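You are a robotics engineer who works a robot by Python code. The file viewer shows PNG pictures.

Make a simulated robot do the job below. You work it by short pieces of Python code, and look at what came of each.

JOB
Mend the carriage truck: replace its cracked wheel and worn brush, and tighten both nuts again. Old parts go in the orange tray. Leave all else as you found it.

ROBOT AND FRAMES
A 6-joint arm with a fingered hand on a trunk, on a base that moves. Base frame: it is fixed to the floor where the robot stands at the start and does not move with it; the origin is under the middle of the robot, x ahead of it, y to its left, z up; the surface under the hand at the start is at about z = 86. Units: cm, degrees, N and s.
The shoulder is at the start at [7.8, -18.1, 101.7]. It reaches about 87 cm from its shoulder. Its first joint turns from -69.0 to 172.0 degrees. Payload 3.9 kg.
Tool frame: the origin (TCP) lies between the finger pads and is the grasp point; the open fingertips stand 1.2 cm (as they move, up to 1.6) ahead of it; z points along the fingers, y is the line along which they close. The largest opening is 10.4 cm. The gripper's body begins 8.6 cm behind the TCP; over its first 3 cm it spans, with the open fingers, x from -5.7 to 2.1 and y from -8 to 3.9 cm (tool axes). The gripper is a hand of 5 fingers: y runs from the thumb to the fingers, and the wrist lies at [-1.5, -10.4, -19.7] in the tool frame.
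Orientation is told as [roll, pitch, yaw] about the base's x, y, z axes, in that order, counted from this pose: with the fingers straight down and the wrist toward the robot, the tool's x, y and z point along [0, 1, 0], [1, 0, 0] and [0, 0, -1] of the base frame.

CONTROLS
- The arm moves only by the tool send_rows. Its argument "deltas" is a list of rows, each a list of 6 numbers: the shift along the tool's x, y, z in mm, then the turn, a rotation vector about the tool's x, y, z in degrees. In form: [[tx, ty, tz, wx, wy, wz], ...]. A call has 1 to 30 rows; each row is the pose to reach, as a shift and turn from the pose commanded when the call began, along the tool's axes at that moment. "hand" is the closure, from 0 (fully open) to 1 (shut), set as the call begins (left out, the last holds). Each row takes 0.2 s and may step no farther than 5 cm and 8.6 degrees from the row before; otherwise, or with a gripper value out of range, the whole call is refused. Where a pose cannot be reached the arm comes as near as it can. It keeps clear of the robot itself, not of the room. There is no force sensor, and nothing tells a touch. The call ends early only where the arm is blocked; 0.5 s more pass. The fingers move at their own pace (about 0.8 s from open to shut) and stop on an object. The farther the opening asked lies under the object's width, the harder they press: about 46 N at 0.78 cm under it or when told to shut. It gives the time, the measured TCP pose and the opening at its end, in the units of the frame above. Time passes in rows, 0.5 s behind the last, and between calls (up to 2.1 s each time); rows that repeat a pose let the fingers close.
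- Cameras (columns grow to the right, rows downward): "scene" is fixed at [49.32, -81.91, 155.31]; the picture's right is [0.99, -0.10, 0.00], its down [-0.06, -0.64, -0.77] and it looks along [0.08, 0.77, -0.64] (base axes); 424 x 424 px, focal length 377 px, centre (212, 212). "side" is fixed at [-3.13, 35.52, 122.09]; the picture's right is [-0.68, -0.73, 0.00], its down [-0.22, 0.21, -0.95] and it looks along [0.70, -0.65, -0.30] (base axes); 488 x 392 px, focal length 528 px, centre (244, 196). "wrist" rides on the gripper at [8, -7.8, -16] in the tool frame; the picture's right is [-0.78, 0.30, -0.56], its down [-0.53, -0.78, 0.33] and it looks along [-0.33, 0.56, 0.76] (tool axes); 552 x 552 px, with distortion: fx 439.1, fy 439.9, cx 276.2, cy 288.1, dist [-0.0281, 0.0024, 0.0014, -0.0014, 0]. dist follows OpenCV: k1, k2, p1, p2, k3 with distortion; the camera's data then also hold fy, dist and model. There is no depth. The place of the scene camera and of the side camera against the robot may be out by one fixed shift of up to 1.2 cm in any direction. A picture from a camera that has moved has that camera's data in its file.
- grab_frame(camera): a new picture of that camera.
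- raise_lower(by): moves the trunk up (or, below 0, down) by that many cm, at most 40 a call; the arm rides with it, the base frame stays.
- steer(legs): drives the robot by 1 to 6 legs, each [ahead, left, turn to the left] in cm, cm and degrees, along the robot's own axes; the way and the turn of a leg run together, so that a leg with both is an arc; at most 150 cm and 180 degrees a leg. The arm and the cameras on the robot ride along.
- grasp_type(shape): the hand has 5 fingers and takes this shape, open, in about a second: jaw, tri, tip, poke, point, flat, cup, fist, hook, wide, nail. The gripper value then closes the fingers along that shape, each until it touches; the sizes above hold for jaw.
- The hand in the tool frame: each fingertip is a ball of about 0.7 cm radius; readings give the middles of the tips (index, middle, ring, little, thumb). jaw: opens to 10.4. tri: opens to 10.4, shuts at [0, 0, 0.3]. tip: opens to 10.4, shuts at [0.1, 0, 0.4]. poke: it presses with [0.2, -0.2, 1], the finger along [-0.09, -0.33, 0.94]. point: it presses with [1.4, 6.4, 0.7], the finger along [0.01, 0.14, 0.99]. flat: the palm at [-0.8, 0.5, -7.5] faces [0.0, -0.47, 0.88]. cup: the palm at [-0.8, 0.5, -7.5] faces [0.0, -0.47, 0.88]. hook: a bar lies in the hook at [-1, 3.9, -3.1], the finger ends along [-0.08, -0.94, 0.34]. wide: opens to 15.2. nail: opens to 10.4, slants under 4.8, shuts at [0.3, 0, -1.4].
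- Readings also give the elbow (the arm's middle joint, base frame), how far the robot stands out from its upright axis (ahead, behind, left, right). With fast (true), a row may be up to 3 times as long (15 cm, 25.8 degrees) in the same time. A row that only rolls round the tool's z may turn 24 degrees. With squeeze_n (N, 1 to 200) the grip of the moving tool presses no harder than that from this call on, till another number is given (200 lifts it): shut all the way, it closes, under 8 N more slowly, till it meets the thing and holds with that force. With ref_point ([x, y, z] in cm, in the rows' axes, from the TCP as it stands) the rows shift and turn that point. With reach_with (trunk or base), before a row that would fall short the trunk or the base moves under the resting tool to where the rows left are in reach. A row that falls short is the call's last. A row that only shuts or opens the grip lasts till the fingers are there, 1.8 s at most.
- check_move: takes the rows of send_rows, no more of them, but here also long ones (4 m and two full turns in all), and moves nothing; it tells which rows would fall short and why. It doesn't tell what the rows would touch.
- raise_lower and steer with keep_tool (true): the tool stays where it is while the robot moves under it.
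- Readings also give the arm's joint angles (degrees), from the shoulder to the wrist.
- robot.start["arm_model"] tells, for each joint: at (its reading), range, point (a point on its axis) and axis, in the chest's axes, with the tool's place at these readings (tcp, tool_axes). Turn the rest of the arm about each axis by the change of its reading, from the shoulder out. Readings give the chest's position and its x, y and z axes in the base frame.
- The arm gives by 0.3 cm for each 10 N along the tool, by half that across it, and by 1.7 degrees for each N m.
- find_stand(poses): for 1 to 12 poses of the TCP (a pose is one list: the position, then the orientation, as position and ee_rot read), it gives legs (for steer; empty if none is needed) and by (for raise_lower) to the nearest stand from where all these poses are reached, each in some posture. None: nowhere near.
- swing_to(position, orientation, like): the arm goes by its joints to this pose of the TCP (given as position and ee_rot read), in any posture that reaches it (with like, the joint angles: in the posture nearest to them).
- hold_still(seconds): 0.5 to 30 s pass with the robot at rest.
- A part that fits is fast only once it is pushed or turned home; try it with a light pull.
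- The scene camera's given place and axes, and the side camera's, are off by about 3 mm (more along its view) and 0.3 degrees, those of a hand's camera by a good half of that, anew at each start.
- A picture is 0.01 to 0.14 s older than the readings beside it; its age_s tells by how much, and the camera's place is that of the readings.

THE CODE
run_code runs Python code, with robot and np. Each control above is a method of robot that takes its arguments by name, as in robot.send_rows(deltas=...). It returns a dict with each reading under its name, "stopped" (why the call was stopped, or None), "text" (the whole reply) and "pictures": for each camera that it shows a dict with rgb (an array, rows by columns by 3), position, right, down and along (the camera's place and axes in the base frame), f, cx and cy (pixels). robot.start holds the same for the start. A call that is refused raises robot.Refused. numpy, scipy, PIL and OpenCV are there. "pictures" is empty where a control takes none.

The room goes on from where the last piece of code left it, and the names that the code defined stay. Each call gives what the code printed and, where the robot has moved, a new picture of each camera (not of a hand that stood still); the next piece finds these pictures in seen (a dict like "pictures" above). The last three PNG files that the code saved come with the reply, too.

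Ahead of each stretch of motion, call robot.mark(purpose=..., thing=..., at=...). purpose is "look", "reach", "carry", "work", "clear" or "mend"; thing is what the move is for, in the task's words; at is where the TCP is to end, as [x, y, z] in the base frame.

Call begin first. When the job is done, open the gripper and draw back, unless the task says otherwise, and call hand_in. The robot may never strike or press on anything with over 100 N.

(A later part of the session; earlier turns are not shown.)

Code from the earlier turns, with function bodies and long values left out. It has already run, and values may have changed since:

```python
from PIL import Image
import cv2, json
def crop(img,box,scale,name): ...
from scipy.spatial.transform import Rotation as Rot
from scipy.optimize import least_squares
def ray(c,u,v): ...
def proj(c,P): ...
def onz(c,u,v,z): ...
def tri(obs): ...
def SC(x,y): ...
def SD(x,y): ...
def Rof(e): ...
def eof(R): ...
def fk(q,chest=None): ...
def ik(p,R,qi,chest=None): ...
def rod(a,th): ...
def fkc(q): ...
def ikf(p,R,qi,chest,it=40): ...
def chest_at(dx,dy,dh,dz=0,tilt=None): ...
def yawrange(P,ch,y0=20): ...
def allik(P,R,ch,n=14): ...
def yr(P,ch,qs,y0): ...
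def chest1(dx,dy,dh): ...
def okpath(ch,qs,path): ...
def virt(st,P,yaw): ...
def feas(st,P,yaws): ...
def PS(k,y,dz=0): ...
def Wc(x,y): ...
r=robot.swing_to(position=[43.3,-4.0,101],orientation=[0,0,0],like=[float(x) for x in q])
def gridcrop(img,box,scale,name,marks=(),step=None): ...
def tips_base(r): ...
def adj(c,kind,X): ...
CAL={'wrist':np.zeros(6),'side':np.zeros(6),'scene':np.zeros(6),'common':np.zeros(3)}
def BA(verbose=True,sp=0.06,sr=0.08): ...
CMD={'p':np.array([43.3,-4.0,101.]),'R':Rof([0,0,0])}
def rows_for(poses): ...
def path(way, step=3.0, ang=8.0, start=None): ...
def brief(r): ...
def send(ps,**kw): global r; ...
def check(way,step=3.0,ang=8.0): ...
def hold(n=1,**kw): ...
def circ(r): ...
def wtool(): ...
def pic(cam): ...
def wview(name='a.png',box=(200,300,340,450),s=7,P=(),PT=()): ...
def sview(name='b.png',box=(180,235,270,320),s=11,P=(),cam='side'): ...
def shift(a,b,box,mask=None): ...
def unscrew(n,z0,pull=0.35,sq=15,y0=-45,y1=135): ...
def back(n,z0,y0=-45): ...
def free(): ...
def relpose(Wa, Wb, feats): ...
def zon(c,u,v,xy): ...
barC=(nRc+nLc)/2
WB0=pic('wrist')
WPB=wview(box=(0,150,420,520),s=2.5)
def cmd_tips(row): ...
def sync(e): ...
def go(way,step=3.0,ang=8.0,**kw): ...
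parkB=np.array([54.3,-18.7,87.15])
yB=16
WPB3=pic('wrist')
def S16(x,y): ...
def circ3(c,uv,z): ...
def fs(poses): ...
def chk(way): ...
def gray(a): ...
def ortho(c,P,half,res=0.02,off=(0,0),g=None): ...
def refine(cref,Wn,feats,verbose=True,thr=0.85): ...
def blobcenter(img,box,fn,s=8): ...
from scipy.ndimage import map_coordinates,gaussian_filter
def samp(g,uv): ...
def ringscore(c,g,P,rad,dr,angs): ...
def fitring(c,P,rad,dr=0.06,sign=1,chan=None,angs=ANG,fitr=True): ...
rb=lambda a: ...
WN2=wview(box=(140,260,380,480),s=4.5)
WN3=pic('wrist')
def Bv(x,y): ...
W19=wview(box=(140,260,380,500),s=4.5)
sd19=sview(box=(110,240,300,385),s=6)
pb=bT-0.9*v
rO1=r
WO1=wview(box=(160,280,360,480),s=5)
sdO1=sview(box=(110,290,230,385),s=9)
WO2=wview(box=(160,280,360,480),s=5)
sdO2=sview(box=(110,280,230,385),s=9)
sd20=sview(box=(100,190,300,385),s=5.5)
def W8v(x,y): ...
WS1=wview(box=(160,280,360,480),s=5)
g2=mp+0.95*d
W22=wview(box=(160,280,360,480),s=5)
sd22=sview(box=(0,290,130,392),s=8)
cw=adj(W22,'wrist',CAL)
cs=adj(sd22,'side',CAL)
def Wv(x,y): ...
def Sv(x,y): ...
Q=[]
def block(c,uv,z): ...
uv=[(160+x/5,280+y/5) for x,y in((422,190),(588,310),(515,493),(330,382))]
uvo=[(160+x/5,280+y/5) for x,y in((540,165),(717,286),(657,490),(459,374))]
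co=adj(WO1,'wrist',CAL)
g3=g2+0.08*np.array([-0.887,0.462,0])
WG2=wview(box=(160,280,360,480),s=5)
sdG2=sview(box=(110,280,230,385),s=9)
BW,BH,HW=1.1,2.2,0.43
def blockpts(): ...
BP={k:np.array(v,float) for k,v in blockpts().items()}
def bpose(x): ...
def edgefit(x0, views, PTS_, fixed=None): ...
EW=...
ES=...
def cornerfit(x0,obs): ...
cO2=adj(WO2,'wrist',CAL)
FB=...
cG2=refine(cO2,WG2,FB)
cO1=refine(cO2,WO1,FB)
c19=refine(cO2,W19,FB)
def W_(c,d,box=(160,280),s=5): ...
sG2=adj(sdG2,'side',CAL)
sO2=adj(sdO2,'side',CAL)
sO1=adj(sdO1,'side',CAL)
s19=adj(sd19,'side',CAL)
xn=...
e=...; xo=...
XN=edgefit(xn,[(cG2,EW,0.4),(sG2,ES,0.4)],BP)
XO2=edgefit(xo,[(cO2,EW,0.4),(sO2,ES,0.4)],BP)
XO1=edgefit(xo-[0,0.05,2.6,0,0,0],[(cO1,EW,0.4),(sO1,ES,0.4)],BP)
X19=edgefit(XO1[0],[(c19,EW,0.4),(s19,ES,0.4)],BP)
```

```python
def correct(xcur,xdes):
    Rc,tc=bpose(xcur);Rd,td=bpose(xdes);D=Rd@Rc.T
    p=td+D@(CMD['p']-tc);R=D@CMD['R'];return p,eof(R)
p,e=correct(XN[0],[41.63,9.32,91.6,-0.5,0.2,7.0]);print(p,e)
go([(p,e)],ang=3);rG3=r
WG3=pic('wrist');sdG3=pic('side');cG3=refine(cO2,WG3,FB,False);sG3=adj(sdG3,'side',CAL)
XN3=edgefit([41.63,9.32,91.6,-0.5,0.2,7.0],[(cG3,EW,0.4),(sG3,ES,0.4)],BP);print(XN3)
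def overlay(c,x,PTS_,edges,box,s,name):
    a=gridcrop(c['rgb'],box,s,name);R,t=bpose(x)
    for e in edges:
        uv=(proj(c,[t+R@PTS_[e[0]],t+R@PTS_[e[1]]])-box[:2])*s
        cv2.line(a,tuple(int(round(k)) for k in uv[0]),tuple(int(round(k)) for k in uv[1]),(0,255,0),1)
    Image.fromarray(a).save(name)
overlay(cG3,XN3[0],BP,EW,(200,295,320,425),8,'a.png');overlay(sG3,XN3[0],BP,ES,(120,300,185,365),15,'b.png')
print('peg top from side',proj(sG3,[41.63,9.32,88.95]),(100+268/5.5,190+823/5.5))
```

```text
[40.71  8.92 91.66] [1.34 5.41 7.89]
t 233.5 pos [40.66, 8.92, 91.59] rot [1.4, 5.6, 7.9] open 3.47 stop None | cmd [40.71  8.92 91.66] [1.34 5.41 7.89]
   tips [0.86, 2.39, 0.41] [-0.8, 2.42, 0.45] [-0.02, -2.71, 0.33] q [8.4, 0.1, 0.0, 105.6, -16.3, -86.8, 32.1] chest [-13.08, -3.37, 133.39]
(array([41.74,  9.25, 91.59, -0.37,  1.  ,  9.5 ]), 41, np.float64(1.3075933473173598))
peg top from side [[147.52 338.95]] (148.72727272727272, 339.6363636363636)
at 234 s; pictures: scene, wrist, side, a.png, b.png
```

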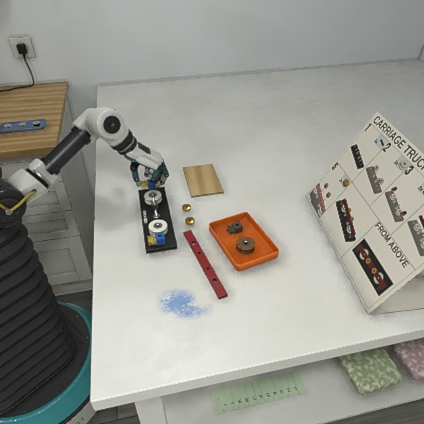

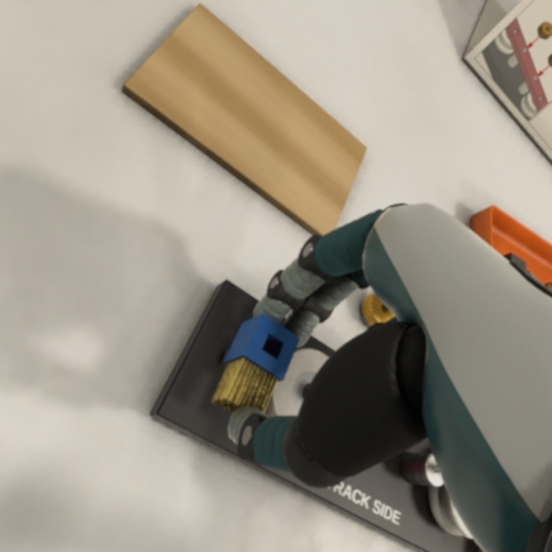

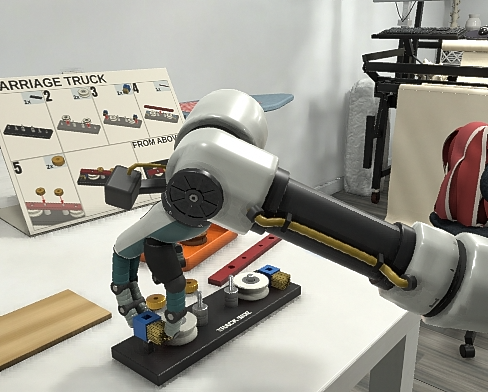

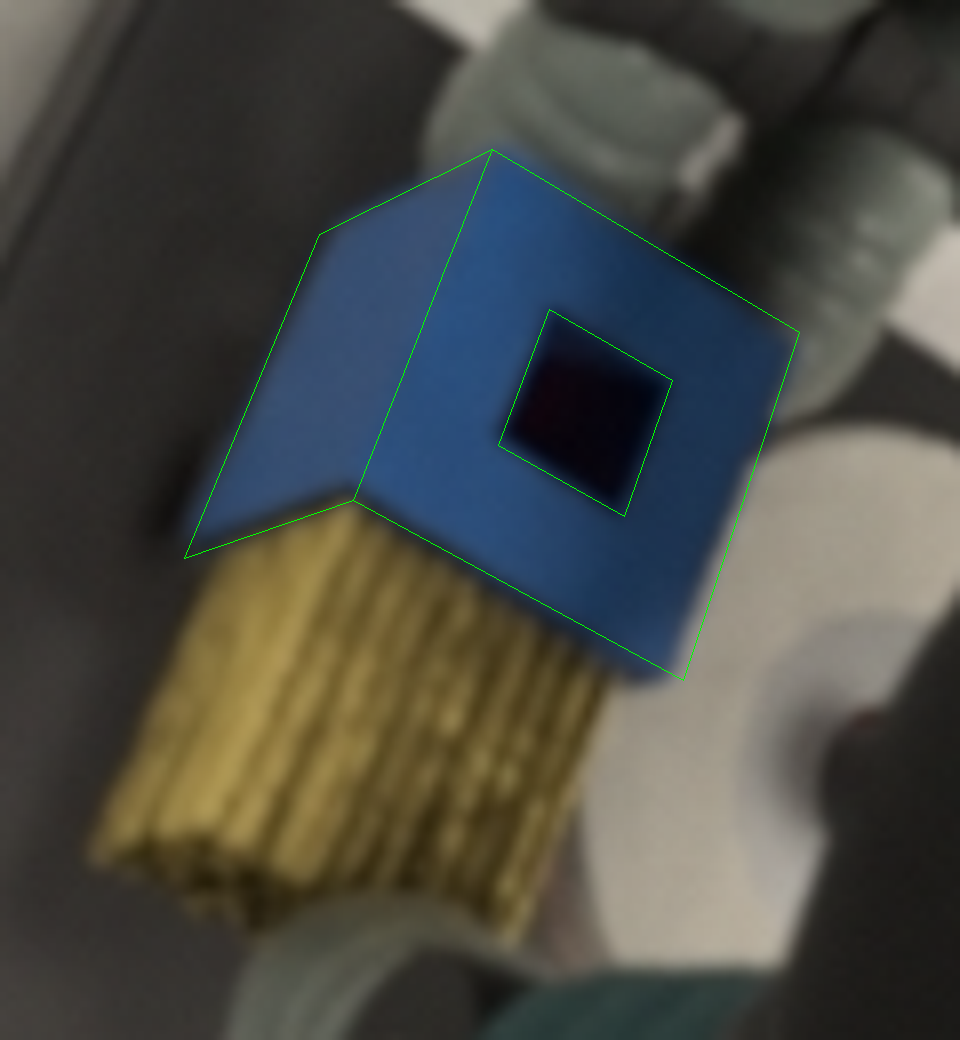

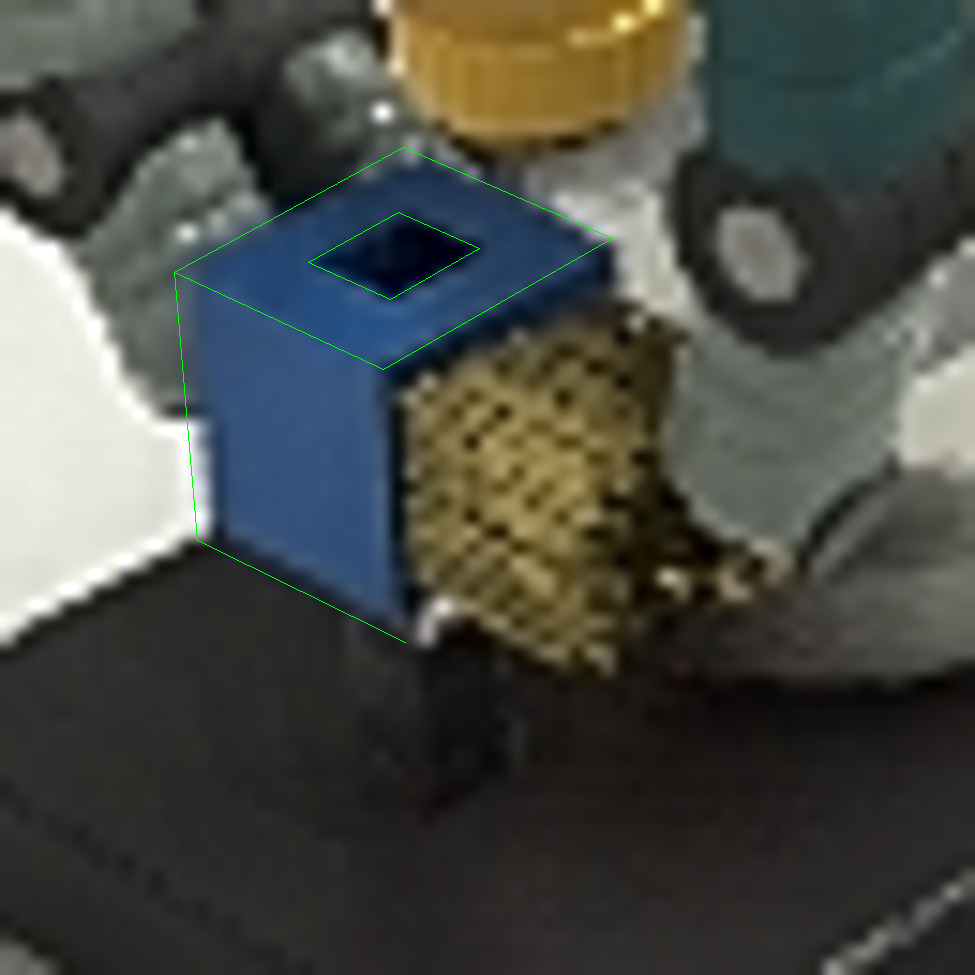

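```python
def holec(c,u,v,h,s=10):
    box=(int(u)-h,int(v)-h,int(u)+h,int(v)+h)
    a=np.array(Image.fromarray(c['rgb']).crop(box).resize((2*h*s,2*h*s),Image.BICUBIC)).astype(float).mean(2)
    c0=a[h*s-8:h*s+8,h*s-8:h*s+8].mean();thr=(c0+np.median(a))/2
    n,lab=cv2.connectedComponents((a<thr).astype(np.uint8));m=lab==lab[h*s,h*s];ys,xs=np.nonzero(m)
    return box[0]+(xs.mean()+.5)/s,box[1]+(ys.mean()+.5)/s
hN=holec(cG3,273.3,346.5,16);sN=holec(sG3,146.5,317.5,7);print(hN,sN,tri([(cG3,)+hN,(sG3,)+sN]))
hO=holec(cO2,279.7,345.2,16);sO=holec(sO2,146.3,314.3,6);print(hO,sO,tri([(cO2,)+hO,(sO2,)+sO]))
sO_=holec(sO1,147.6,335.2,6);print(sO_,tri([(cO1,160+598/5,280+326/5),(sO1,)+sO_]))
s9=holec(s19,148,335.2,6);print(s9,tri([(c19,140+459/4.5,260+462/4.5),(s19,)+s9]))
# wrist-only fits with sizes free, height from above
for nm,c,x0 in (('new',cG3,[41.65,9.3,91.6,0,0,7]),('new before',cG2,XN[0]),('old lifted',cO2,XO2[0]),('old seated',cO1,XO1[0])):
    for bw,bh,hw in ((1.08,2.15,0.42),):
        BW,BH,HW=bw,bh,hw;B2={k:np.array(v_,float) for k,v_ in blockpts().items()}
        print(nm,edgefit(np.array(x0,float),[(c,EW,0.3)],B2))
```

```text
(np.float64(273.4918687078164), np.float64(346.79304136344786)) (np.float64(146.9173076923077), np.float64(317.0752361673414)) (array([41.75,  9.19, 91.55]), [0.03, 0.03])
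(np.float64(279.2933684726649), np.float64(346.02767018059984)) (np.float64(146.39199424736339), np.float64(314.04619686800896)) (array([41.59,  9.31, 92.04]), [0.01, 0.01])
(np.float64(147.7422933499068), np.float64(335.2949968924798)) (array([41.69,  9.26, 89.34]), [0.03, 0.03])
(np.float64(148.2263246143528), np.float64(335.34634473507714)) (array([41.54,  9.31, 89.43]), [0.04, 0.04])
new (array([41.61,  9.36, 91.88,  0.07,  1.78,  9.43]), 22, np.float64(1.5347677192145133))
new before (array([41.31,  9.65, 91.92, -1.53, -5.28,  6.5 ]), 21, np.float64(0.8943905568042065))
old lifted (array([41.57,  9.41, 92.15, -0.8 , -0.34,  7.34]), 21, np.float64(0.4926299968425176))
old seated (array([41.73,  9.29, 89.32, -4.04, -0.69,  9.3 ]), 18, np.float64(1.5175236859649281))
at 234 s; pictures: none, as the robot has not moved
```

```python
print(shift(WG2['rgb'],WG3['rgb'],(262,335,286,360)),shift(WG2['rgb'],WG3['rgb'],(220,352,246,366)),shift(WG2['rgb'],WG3['rgb'],(215,385,250,405)))
cG3=refine(cO2,WG3,FB)
def rel(c): return np.stack([c['right'],c['down'],c['along']],1),np.array(c['position'])
A2,p2=rel(cG2);A3,p3=rel(cG3)
def carry(x):
    R,t=bpose(x);R3=A3@A2.T@R;t3=p3+A3@A2.T@(t-p2);return np.r_[t3,Rot.from_matrix(R3).as_euler('xyz',degrees=True)]
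print('rigid',carry(XN[0]),carry([41.31,9.65,91.92,-1.53,-5.28,6.5]))
print(edgefit(carry(XN[0]),[(cG3,EW,0.3)],B2));print(edgefit(carry(XN[0]),[(cG3,EW,0.3),(sG3,ES,0.4)],B2))
a=gridcrop(WG2['rgb'],(205,300,310,420),5.5,'a.png');b=gridcrop(WG3['rgb'],(205,300,310,420),5.5,'a.png');Image.fromarray(np.hstack([a,b])).save('a.png')
```

```text
(array([ 0.12, -0.12]), 0.99) (array([-0.12, -0.5 ]), 0.98) (array([ 0.12, -0.12]), 0.95)
match [(1.0, [-0.06, 0.12]), (0.99, [0.06, 0.08]), (0.89, [-0.08, 0.08]), (1.0, [-0.06, 0.1]), (0.69, [-0.18, 0.16]), (0.99, [0.04, 0.12]), (1.0, [0.06, 0.14]), (0.83, [0.16, 0.0])] 
  corr [ 0.01  0.03  0.08 -0.03  0.13 -0.12] res [ 0.8 -0.3 -1.4  1.5  0.  -0.7  0.  -0.1 -0.1  0.   0.2  1. ]
rigid [41.75  9.25 91.58 -0.79 -0.01  6.73] [41.67  9.31 91.73 -0.54 -0.07  7.01]
(array([41.62,  9.36, 91.86,  0.09,  1.6 ,  9.56]), 22, np.float64(1.5128315235407295))
(array([41.73,  9.26, 91.61, -0.36, -0.43,  9.89]), 42, np.float64(1.4865645079853298))
at 234 s; pictures: a.png
```

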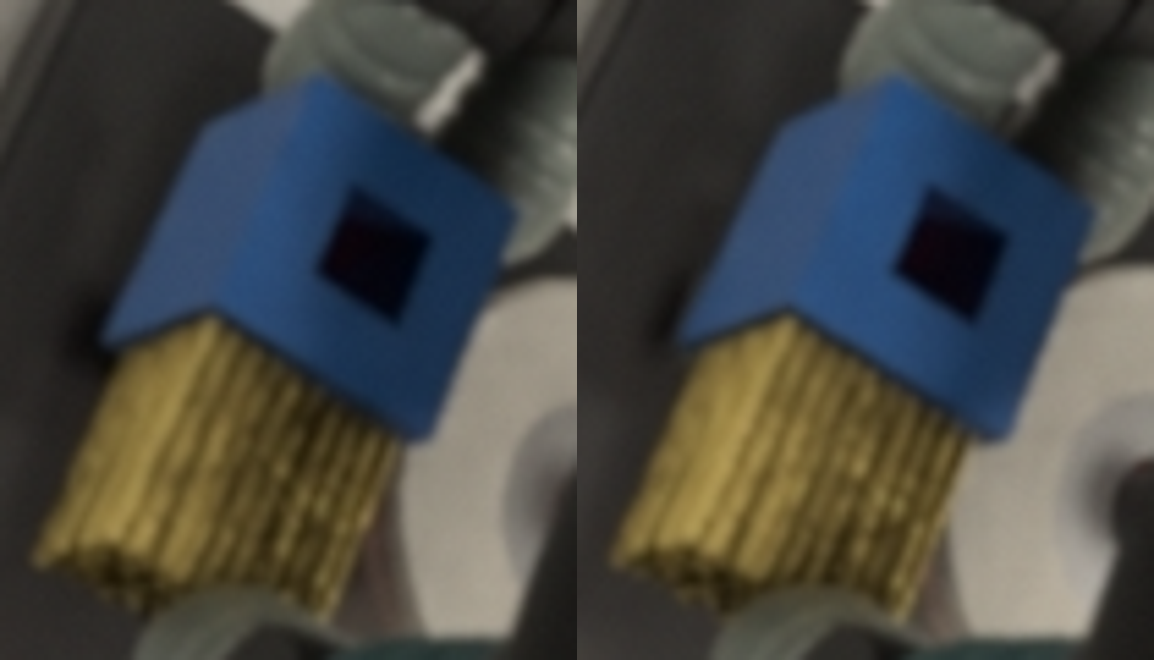

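```python
pI=CMD['p']+[-0.08,0.07,0];eI=CMD['e'].copy()
go([(pI-[0,0,0.2],eI),(pI-[0,0,1.05],eI,0.2)]);rG4=r
WG4=wview(box=(160,280,360,480),s=5);sdG4=sview(box=(110,280,230,385),s=9)
print(shift(WG3['rgb'],WG4['rgb'],(262,335,286,360)),shift(WG3['rgb'],WG4['rgb'],(220,352,246,366)))
```

```text
t 234.9 pos [40.6, 9.01, 90.85] rot [1.6, 5.6, 7.9] open 3.47 stop None | cmd [40.63  8.99 90.61] [1.34 5.41 7.89]
   tips [0.86, 2.39, 0.41] [-0.8, 2.42, 0.45] [0.02, -2.8, 0.28] q [7.8, 0.1, 0.0, 104.6, -16.4, -85.1, 32.5] chest [-13.13, -3.36, 133.39]
(array([0.38, 0.5 ]), 1.0) (array([0.62, 0.12]), 0.98)
at 235 s; pictures: scene, wrist, side, a.png, b.png
```

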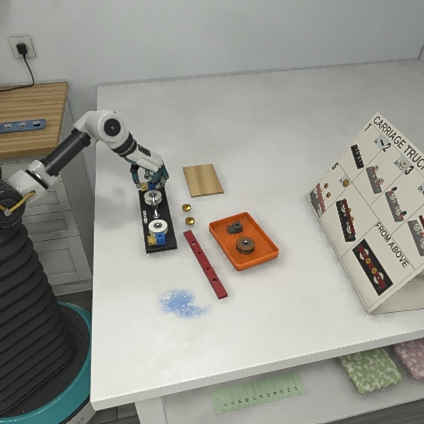

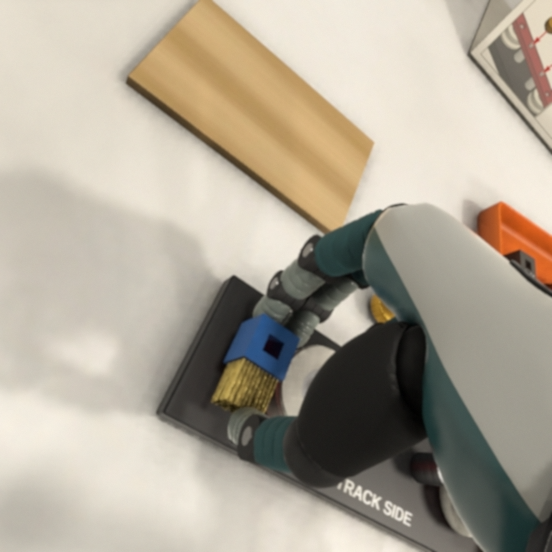

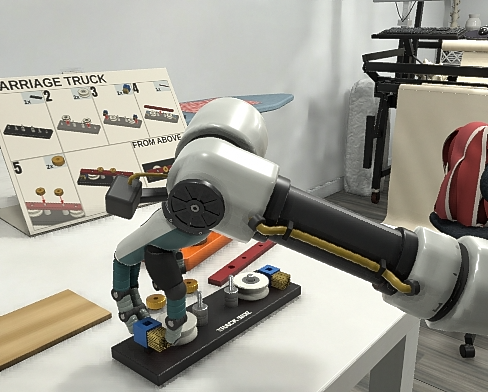

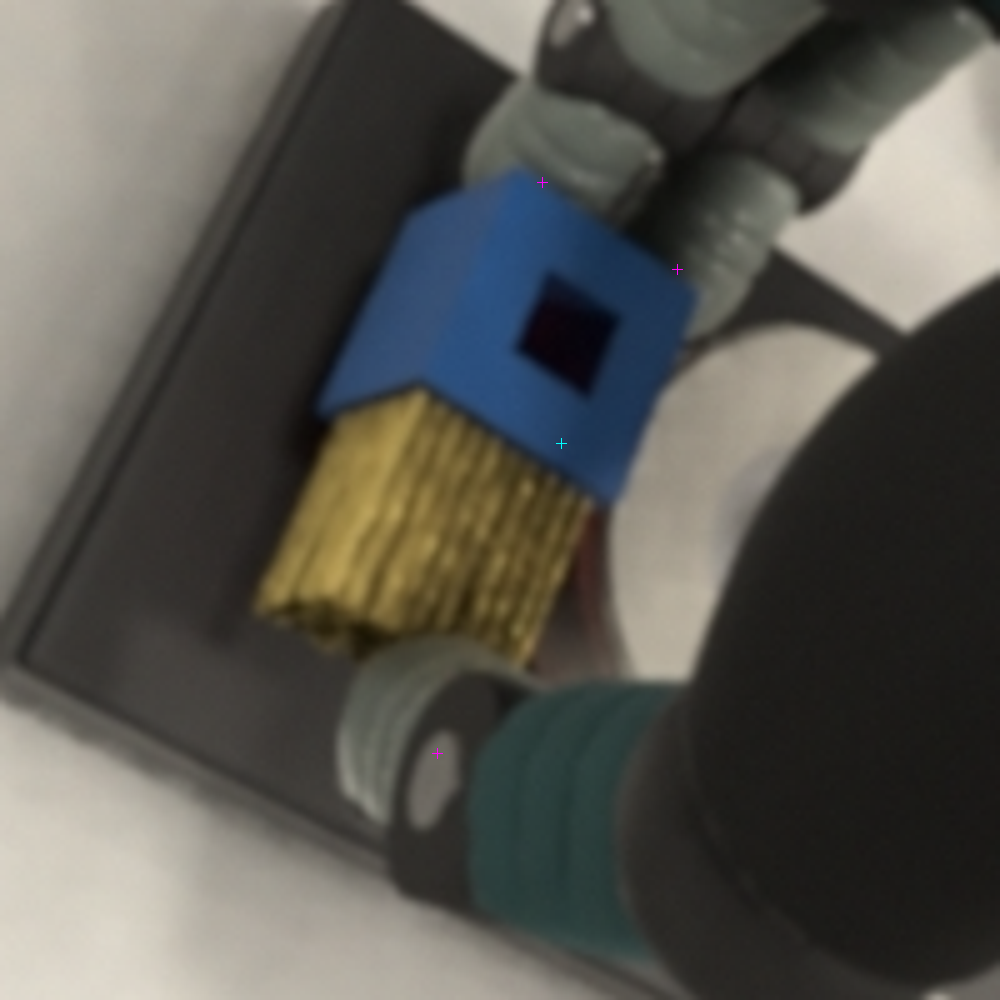

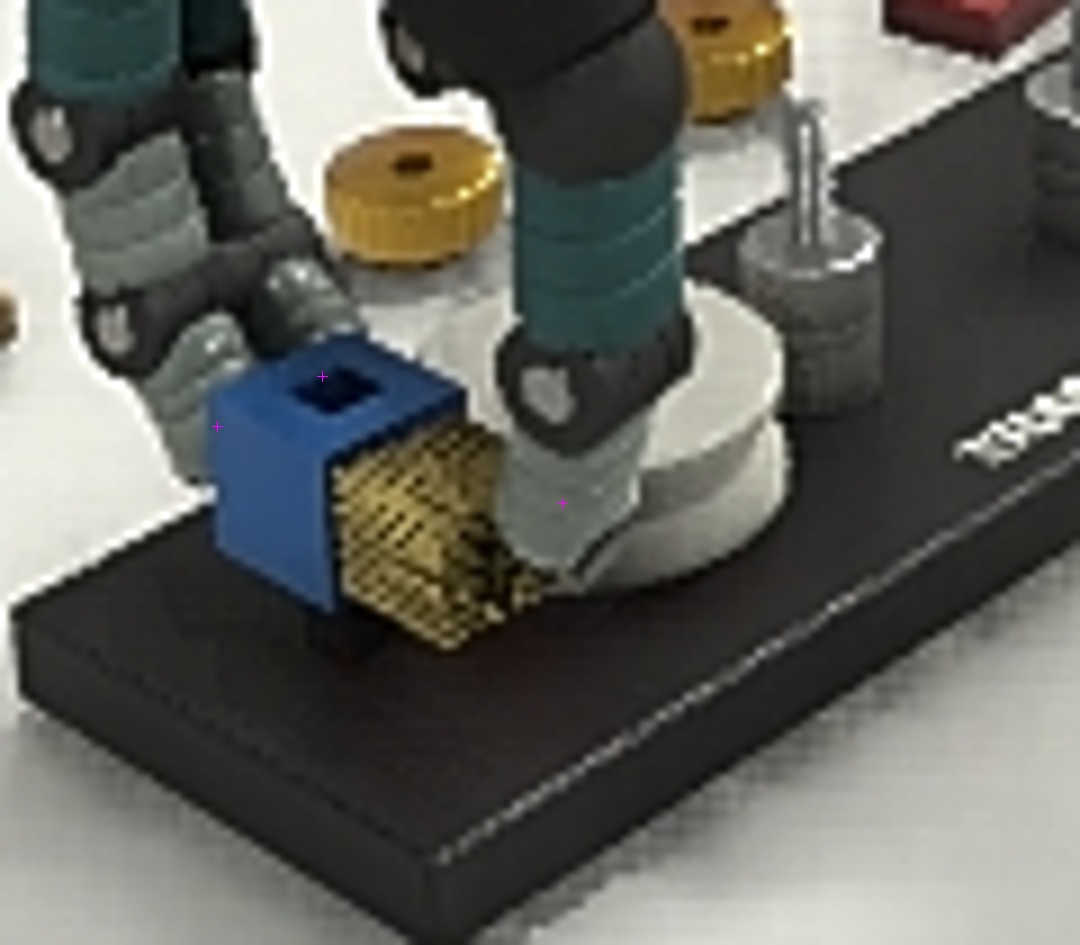

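```python
o=robot.grab_frame(camera='wrist');print(o['text'][:300])
print('wheel press shift',shift(WN2['rgb'],WN3['rgb'],(250,340,292,388)))
FB2=[f for i,f in enumerate(FB) if i not in (4,8)]
cG4=refine(cO2,WG4,FB2);sG4=adj(sdG4,'side',CAL)
h4=holec(cG4,273.8,347.2,16);s4=holec(sG4,147.4,323.3,7);print(h4,s4,tri([(cG4,)+h4,(sG4,)+s4]))
cG3=refine(cO2,WG3,FB2);print(tri([(cG3,)+hN,(sG3,)+sN]))
# peg itself, from pictures where it is bare
s20=adj(sd20,'side',CAL);gridcrop(sd20['rgb'],(135,328,163,360),28,'a.png',[tuple(proj(s20,[41.6,9.3,z])[0]) for z in(87.3,88.7,88.9)])
gridcrop(WS1['rgb'],(350,480,430,545),12,'b.png');
```

```text
taken
wheel press shift (array([0.75, 1.38]), 0.56)
match [(1.0, [-0.12, 0.04]), (0.99, [0.02, 0.0]), (0.96, [-0.1, 0.06]), (1.0, [-0.1, 0.06]), (1.0, [-0.02, -0.04]), (1.0, [-0.02, 0.04])] 
  corr [ 0.02 -0.02 -0.03  0.07  0.04 -0.16] res [ 1.1 -0.4 -1.2  0.9  0.2 -0.3 -0.1 -0.2 -0.2  0.   0.2  1.4]
(np.float64(273.92966804979255), np.float64(347.20639448725547)) (np.float64(147.4769696969697), np.float64(323.33430976430975)) (array([41.63,  9.23, 90.85]), [0.02, 0.02])
match [(1.0, [-0.06, 0.12]), (0.99, [0.06, 0.08]), (0.89, [-0.08, 0.08]), (1.0, [-0.06, 0.1]), (0.99, [0.04, 0.12]), (1.0, [0.06, 0.14])] 
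  corr [ 0.01  0.03  0.08 -0.03  0.13 -0.12] res [ 0.8 -0.3 -1.4  1.5  0.  -0.7  0.  -0.1 -0.1  0.   0.2  1. ]
(array([41.75,  9.19, 91.55]), [0.03, 0.03])
at 235 s; pictures: a.png, b.png
```

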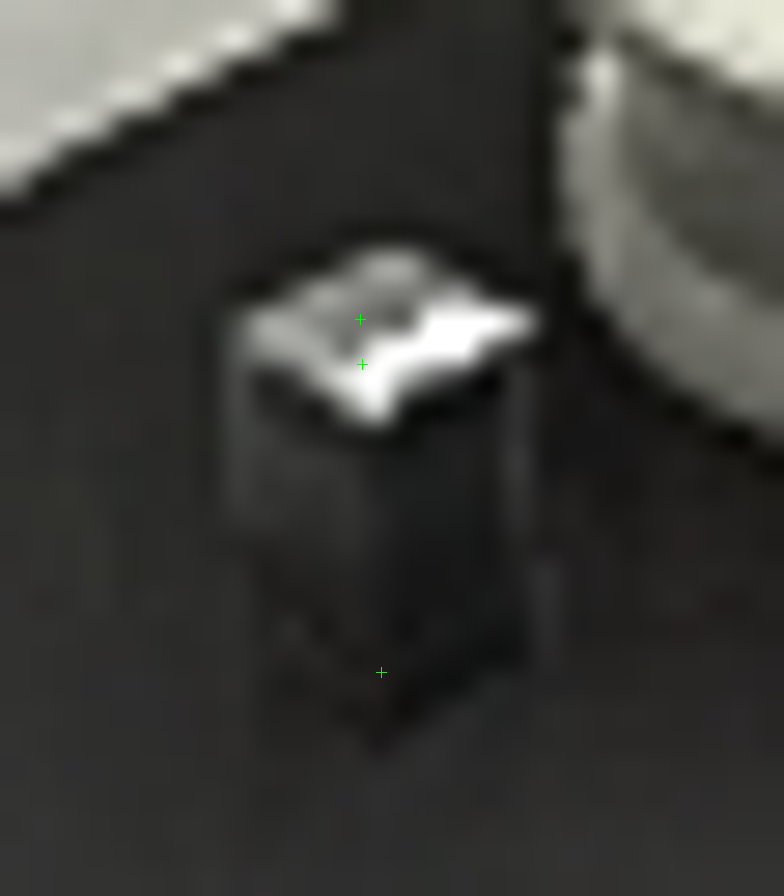

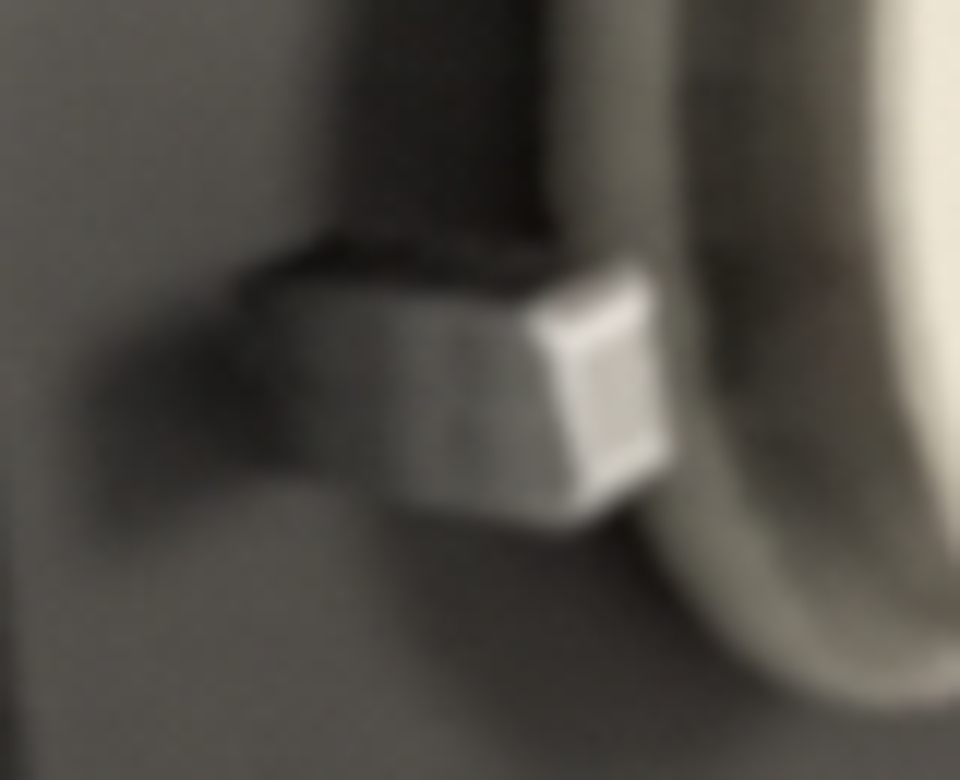

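```python
pI=CMD['p']+[-0.1,0,0]
go([(pI,eI),(pI-[0,0,0.3],eI,0.1)]);rG5=r
WG5=pic('wrist');sdG5=sview(box=(110,280,230,385),s=9)
cG5=refine(cO2,WG5,FB2,False);sG5=adj(sdG5,'side',CAL)
h5=holec(cG5,273.8,347.2,16);s5=holec(sG5,147.6,326,7);print(h5,s5,tri([(cG5,)+h5,(sG5,)+s5]))
```

```text
t 236.0 pos [40.63, 9.04, 90.29] rot [1.4, 5.6, 7.8] open 3.52 stop None | cmd [40.53  8.99 90.31] [1.34 5.41 7.89]
   tips [0.9, 2.37, 0.35] [-0.89, 2.4, 0.38] [-0.07, -2.8, 0.26] q [7.4, -0.1, 0.0, 104.1, -16.5, -84.3, 32.7] chest [-13.09, -3.36, 133.39]
(np.float64(273.7924506105986), np.float64(347.794758561452)) (np.float64(148.50681324647124), np.float64(327.8624321389794)) (array([41.53,  9.21, 90.32]), [0.02, 0.02])
at 236 s; pictures: scene, wrist, side, b.png
```

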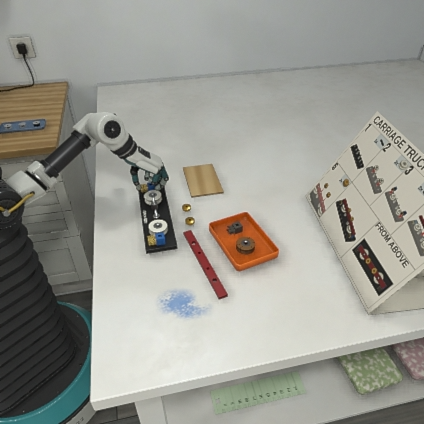

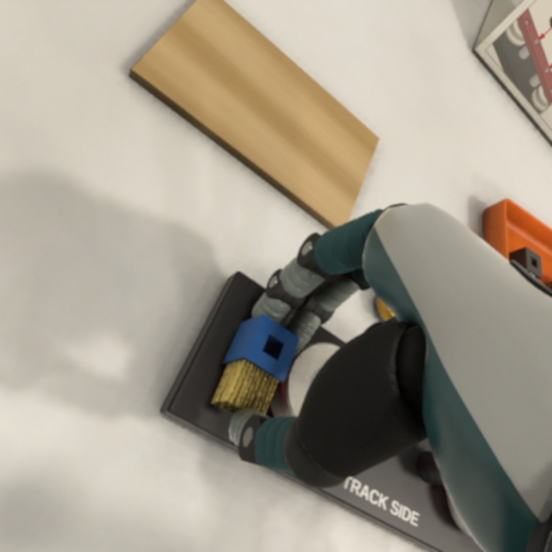

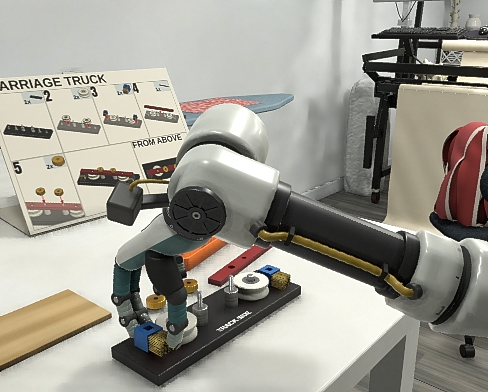

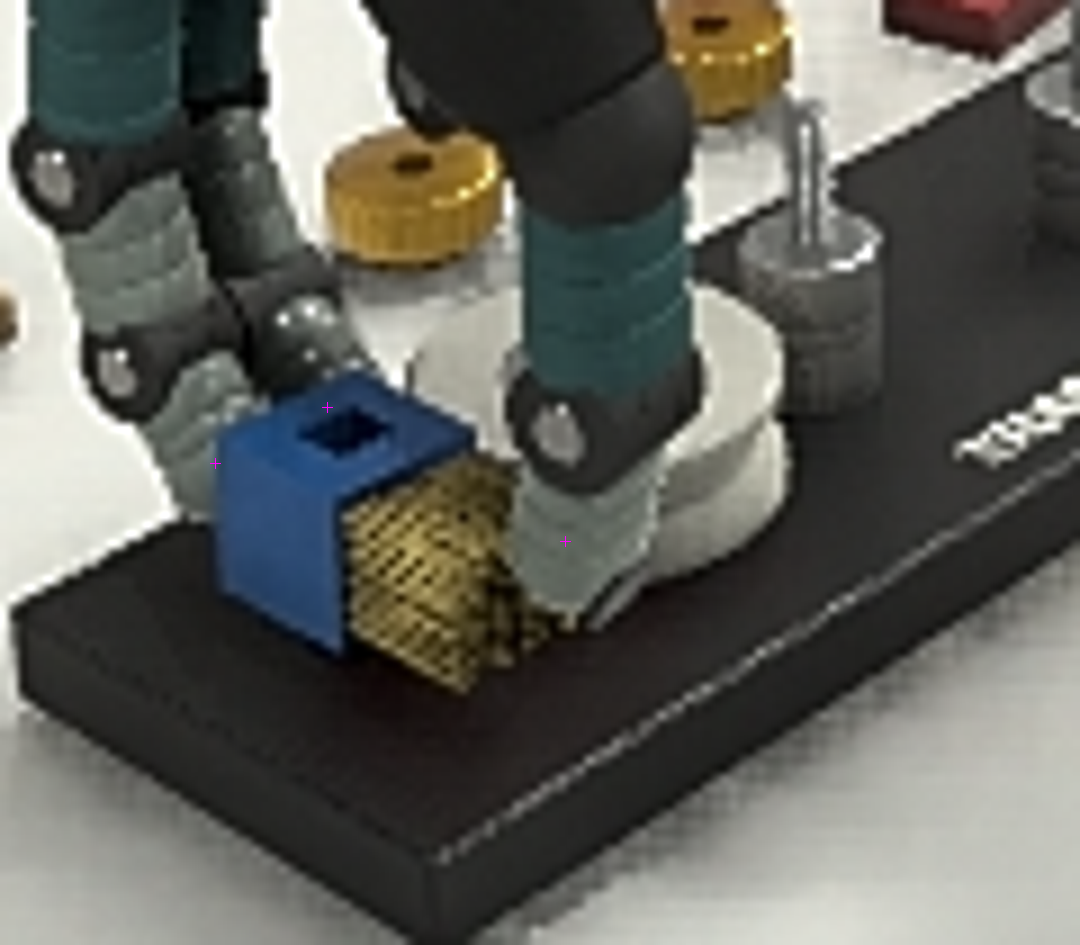

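```python
pI=CMD['p'].copy();pI[2]=89.25
go([(pI,eI)],step=0.27);rG6=r
WG6=pic('wrist');sdG6=pic('side')
s6=holec(adj(sdG6,'side',CAL),148.7,335,7);print('hole in side view',s6,'old',s9)
assert abs(s6[1]-335.3)<1.0
robot.mark(purpose='clear',thing='new brush',at=list(pI+[0,0,4.5]))
hold(1,hand=0.5)
robot.mark(purpose='reach',thing='bar',at=list(parkB))
go([(pI+[0,0,2.4],eI,1.2),(pI+[1,-0.5,4.5],7),([49,-4,93.8],10,3.5)])
go([([53.2,-15.5,91.8],14),(parkB+[0,0,2.2],yB)],hand=0.64)
W23=wview(box=(0,150,420,520),s=2.5);sd23=sview(box=(100,230,310,385),s=5.5);r23=r
```

```text
t 237.0 pos [40.56, 9.07, 89.41] rot [1.4, 5.6, 7.9] open 3.56 stop None | cmd [40.53  8.99 89.25] [1.34 5.41 7.89]
   tips [0.9, 2.37, 0.35] [-0.89, 2.26, 0.42] [-0.07, -2.8, 0.26] q [7.0, -0.1, 0.0, 102.8, -16.6, -82.6, 33.2] chest [-13.14, -3.36, 133.39]
hole in side view (np.float64(148.48503819329127), np.float64(335.24750913317837)) old (np.float64(148.2263246143528), np.float64(335.34634473507714))
t 238.3 pos [40.56, 8.97, 89.31] rot [1.4, 5.7, 7.8] open 5.2 stop None | cmd [40.53  8.99 89.25] [1.34 5.41 7.89]
   tips [0.81, 3.35, 0.46] [-0.93, 3.45, 0.46] [0.0, -3.42, 0.34] q [6.9, 0.0, 0.0, 102.7, -16.5, -82.5, 33.3] chest [-13.1, -3.36, 133.39]
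t 240.7 pos [49.01, -4.04, 93.79] rot [0.2, -0.1, 9.9] open 5.2 stop None | cmd [49.  -4.  93.8] [ 0.  0. 10.]
   tips [0.81, 3.35, 0.46] [-0.93, 3.45, 0.46] [0.0, -3.42, 0.34] q [-2.7, 34.3, 0.0, 110.4, 9.8, -76.9, 44.1] chest [-12.97, -3.7, 133.5]
t 242.6 pos [54.32, -18.6, 89.31] rot [0.1, -0.2, 16.2] open 3.87 stop None | cmd [ 54.3  -18.7   89.35] [ 0.  0. 16.]
   tips [0.82, 2.56, 0.37] [-0.89, 2.53, 0.41] [0.01, -2.68, 0.3] q [-27.4, 66.1, 0.0, 95.8, 30.7, -36.8, 53.8] chest [-12.91, -3.74, 133.5]
at 243 s; pictures: scene, wrist, side, a.png, b.png
```

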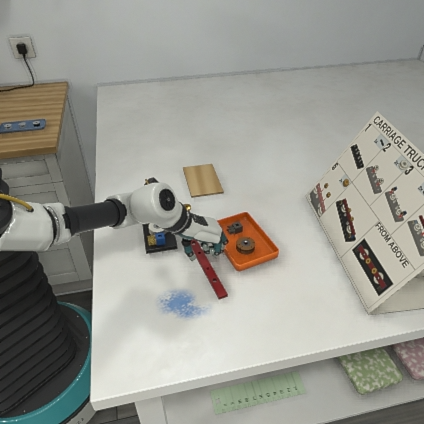

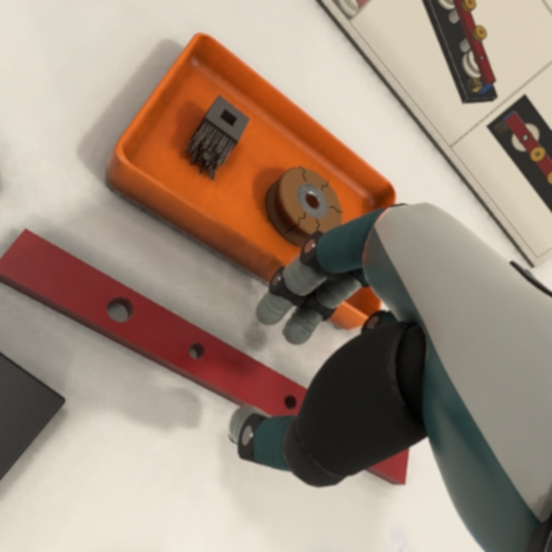

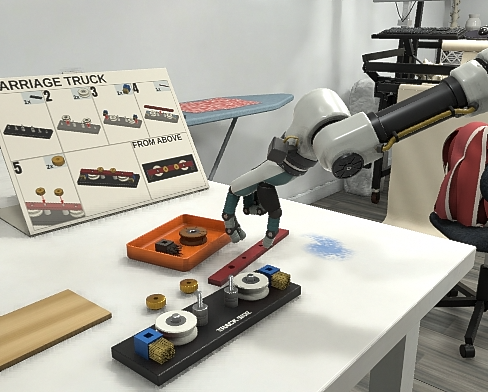

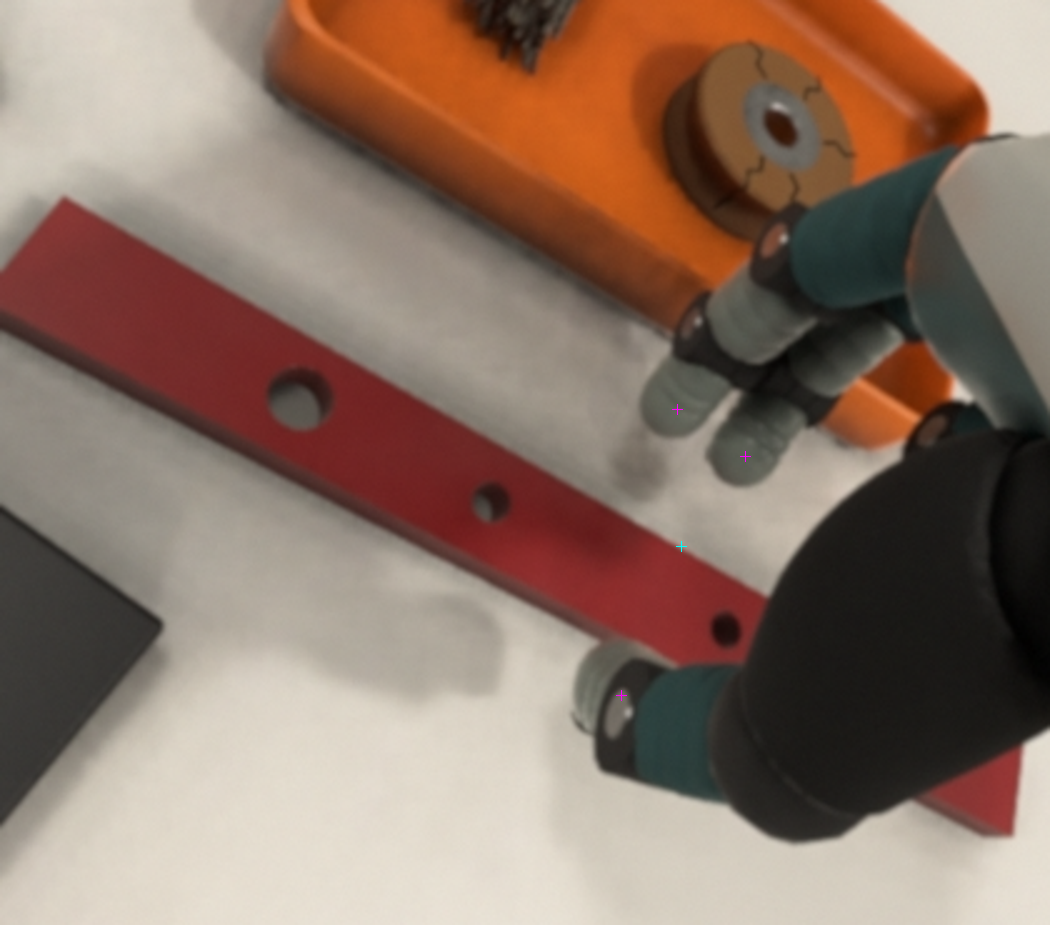

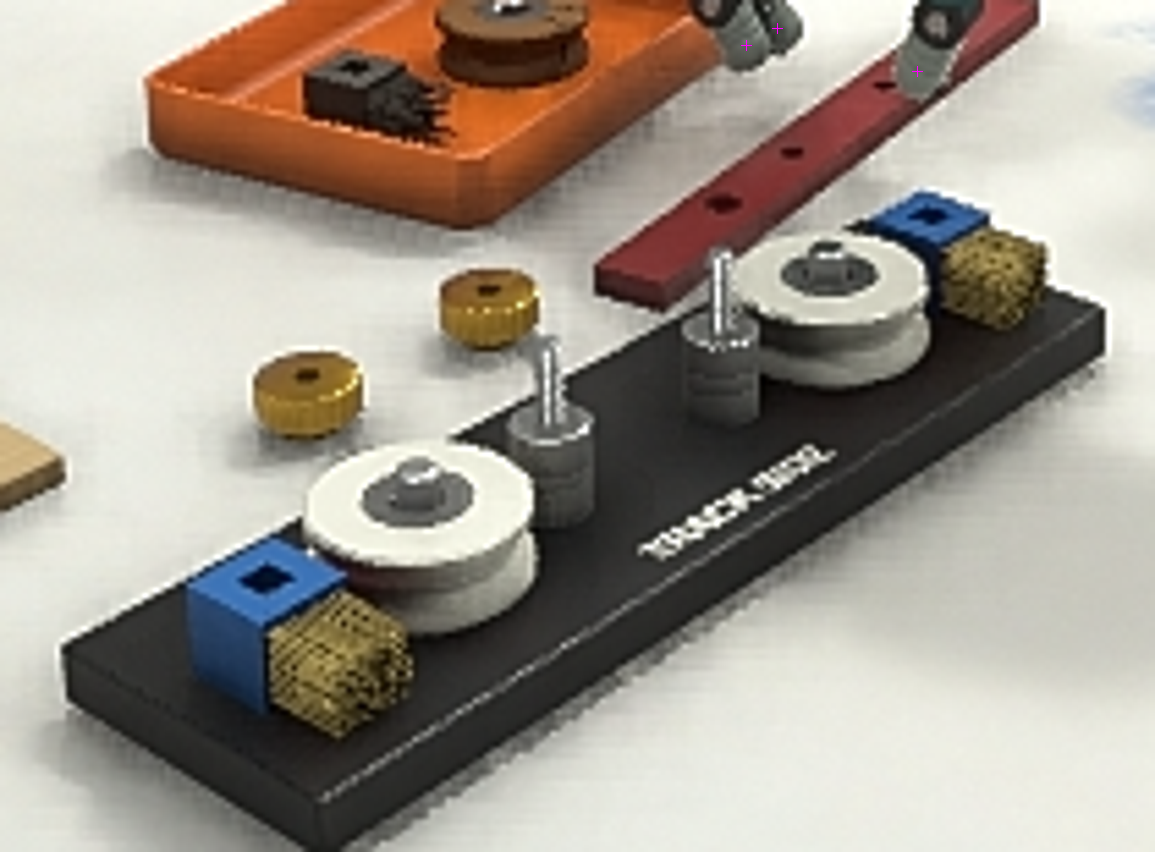

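```python
go([(parkB,yB)],step=0.75);WP0=pic('wrist')
for nm,Wr in (('vs on truck',WB0),('vs laid',WPB3)): print(nm,shift(Wr['rgb'],WP0['rgb'],(205,325,230,348)),shift(Wr['rgb'],WP0['rgb'],(118,272,154,305)),shift(Wr['rgb'],WP0['rgb'],(22,192,50,218)))
hold(1,hand=1.0,squeeze_n=20)
robot.mark(purpose='carry',thing='bar',at=list(barC))
go([(parkB+[0,0,1.2],yB)],step=0.4);WP1=wview(box=(0,150,460,520),s=2.4);sdP1=sview(box=(150,200,380,340),s=5)
print('vs lifted',shift(WPB['rgb'],WP1['rgb'],(205,325,230,348)),shift(WPB['rgb'],WP1['rgb'],(118,272,154,305)),shift(WPB['rgb'],WP1['rgb'],(22,192,50,218)),shift(WPB['rgb'],WP1['rgb'],(420,468,445,495)))
```

```text
t 243.6 pos [54.38, -18.78, 87.22] rot [0.1, -0.2, 16.2] open 3.89 stop None | cmd [ 54.3  -18.7   87.15] [ 0.  0. 16.]
   tips [0.82, 2.56, 0.37] [-0.89, 2.53, 0.41] [0.01, -2.68, 0.3] q [-22.1, 59.4, 0.0, 92.3, 30.8, -38.7, 45.6] chest [-12.93, -3.72, 133.5]
vs on truck (array([-10.  ,  -9.12]), 0.43) (array([-1.12,  9.  ]), 0.83) (array([  0., -10.]), -0.23)
vs laid (array([-1.38,  1.25]), 0.98) (array([-1.75,  1.12]), 0.99) (array([-2.38,  0.75]), 1.0)
t 245.3 pos [54.33, -18.77, 87.22] rot [0.1, -0.2, 16.1] open 1.56 stop None | cmd [ 54.3  -18.7   87.15] [ 0.  0. 16.]
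   tips [0.75, 1.37, 0.4] [-0.79, 1.44, 0.43] [-0.04, -1.68, 0.25] q [-22.2, 59.3, 0.0, 92.4, 30.7, -38.7, 45.7] chest [-12.96, -3.72, 133.5]
t 246.5 pos [54.36, -18.63, 88.3] rot [0.0, -0.2, 16.1] open 1.51 stop None | cmd [ 54.3  -18.7   88.35] [ 0.  0. 16.]
   tips [0.75, 1.37, 0.4] [-0.79, 1.44, 0.43] [-0.04, -1.68, 0.25] q [-24.6, 62.5, 0.0, 94.3, 30.7, -38.1, 49.6] chest [-12.89, -3.74, 133.5]
vs lifted (array([-5.75,  4.75]), 0.36) (array([-2.5,  4.5]), 0.29) (array([-2.38,  1.25]), 1.0) (array([-10.,   3.]), 0.79)
at 247 s; pictures: scene, wrist, side, a.png, b.png
```

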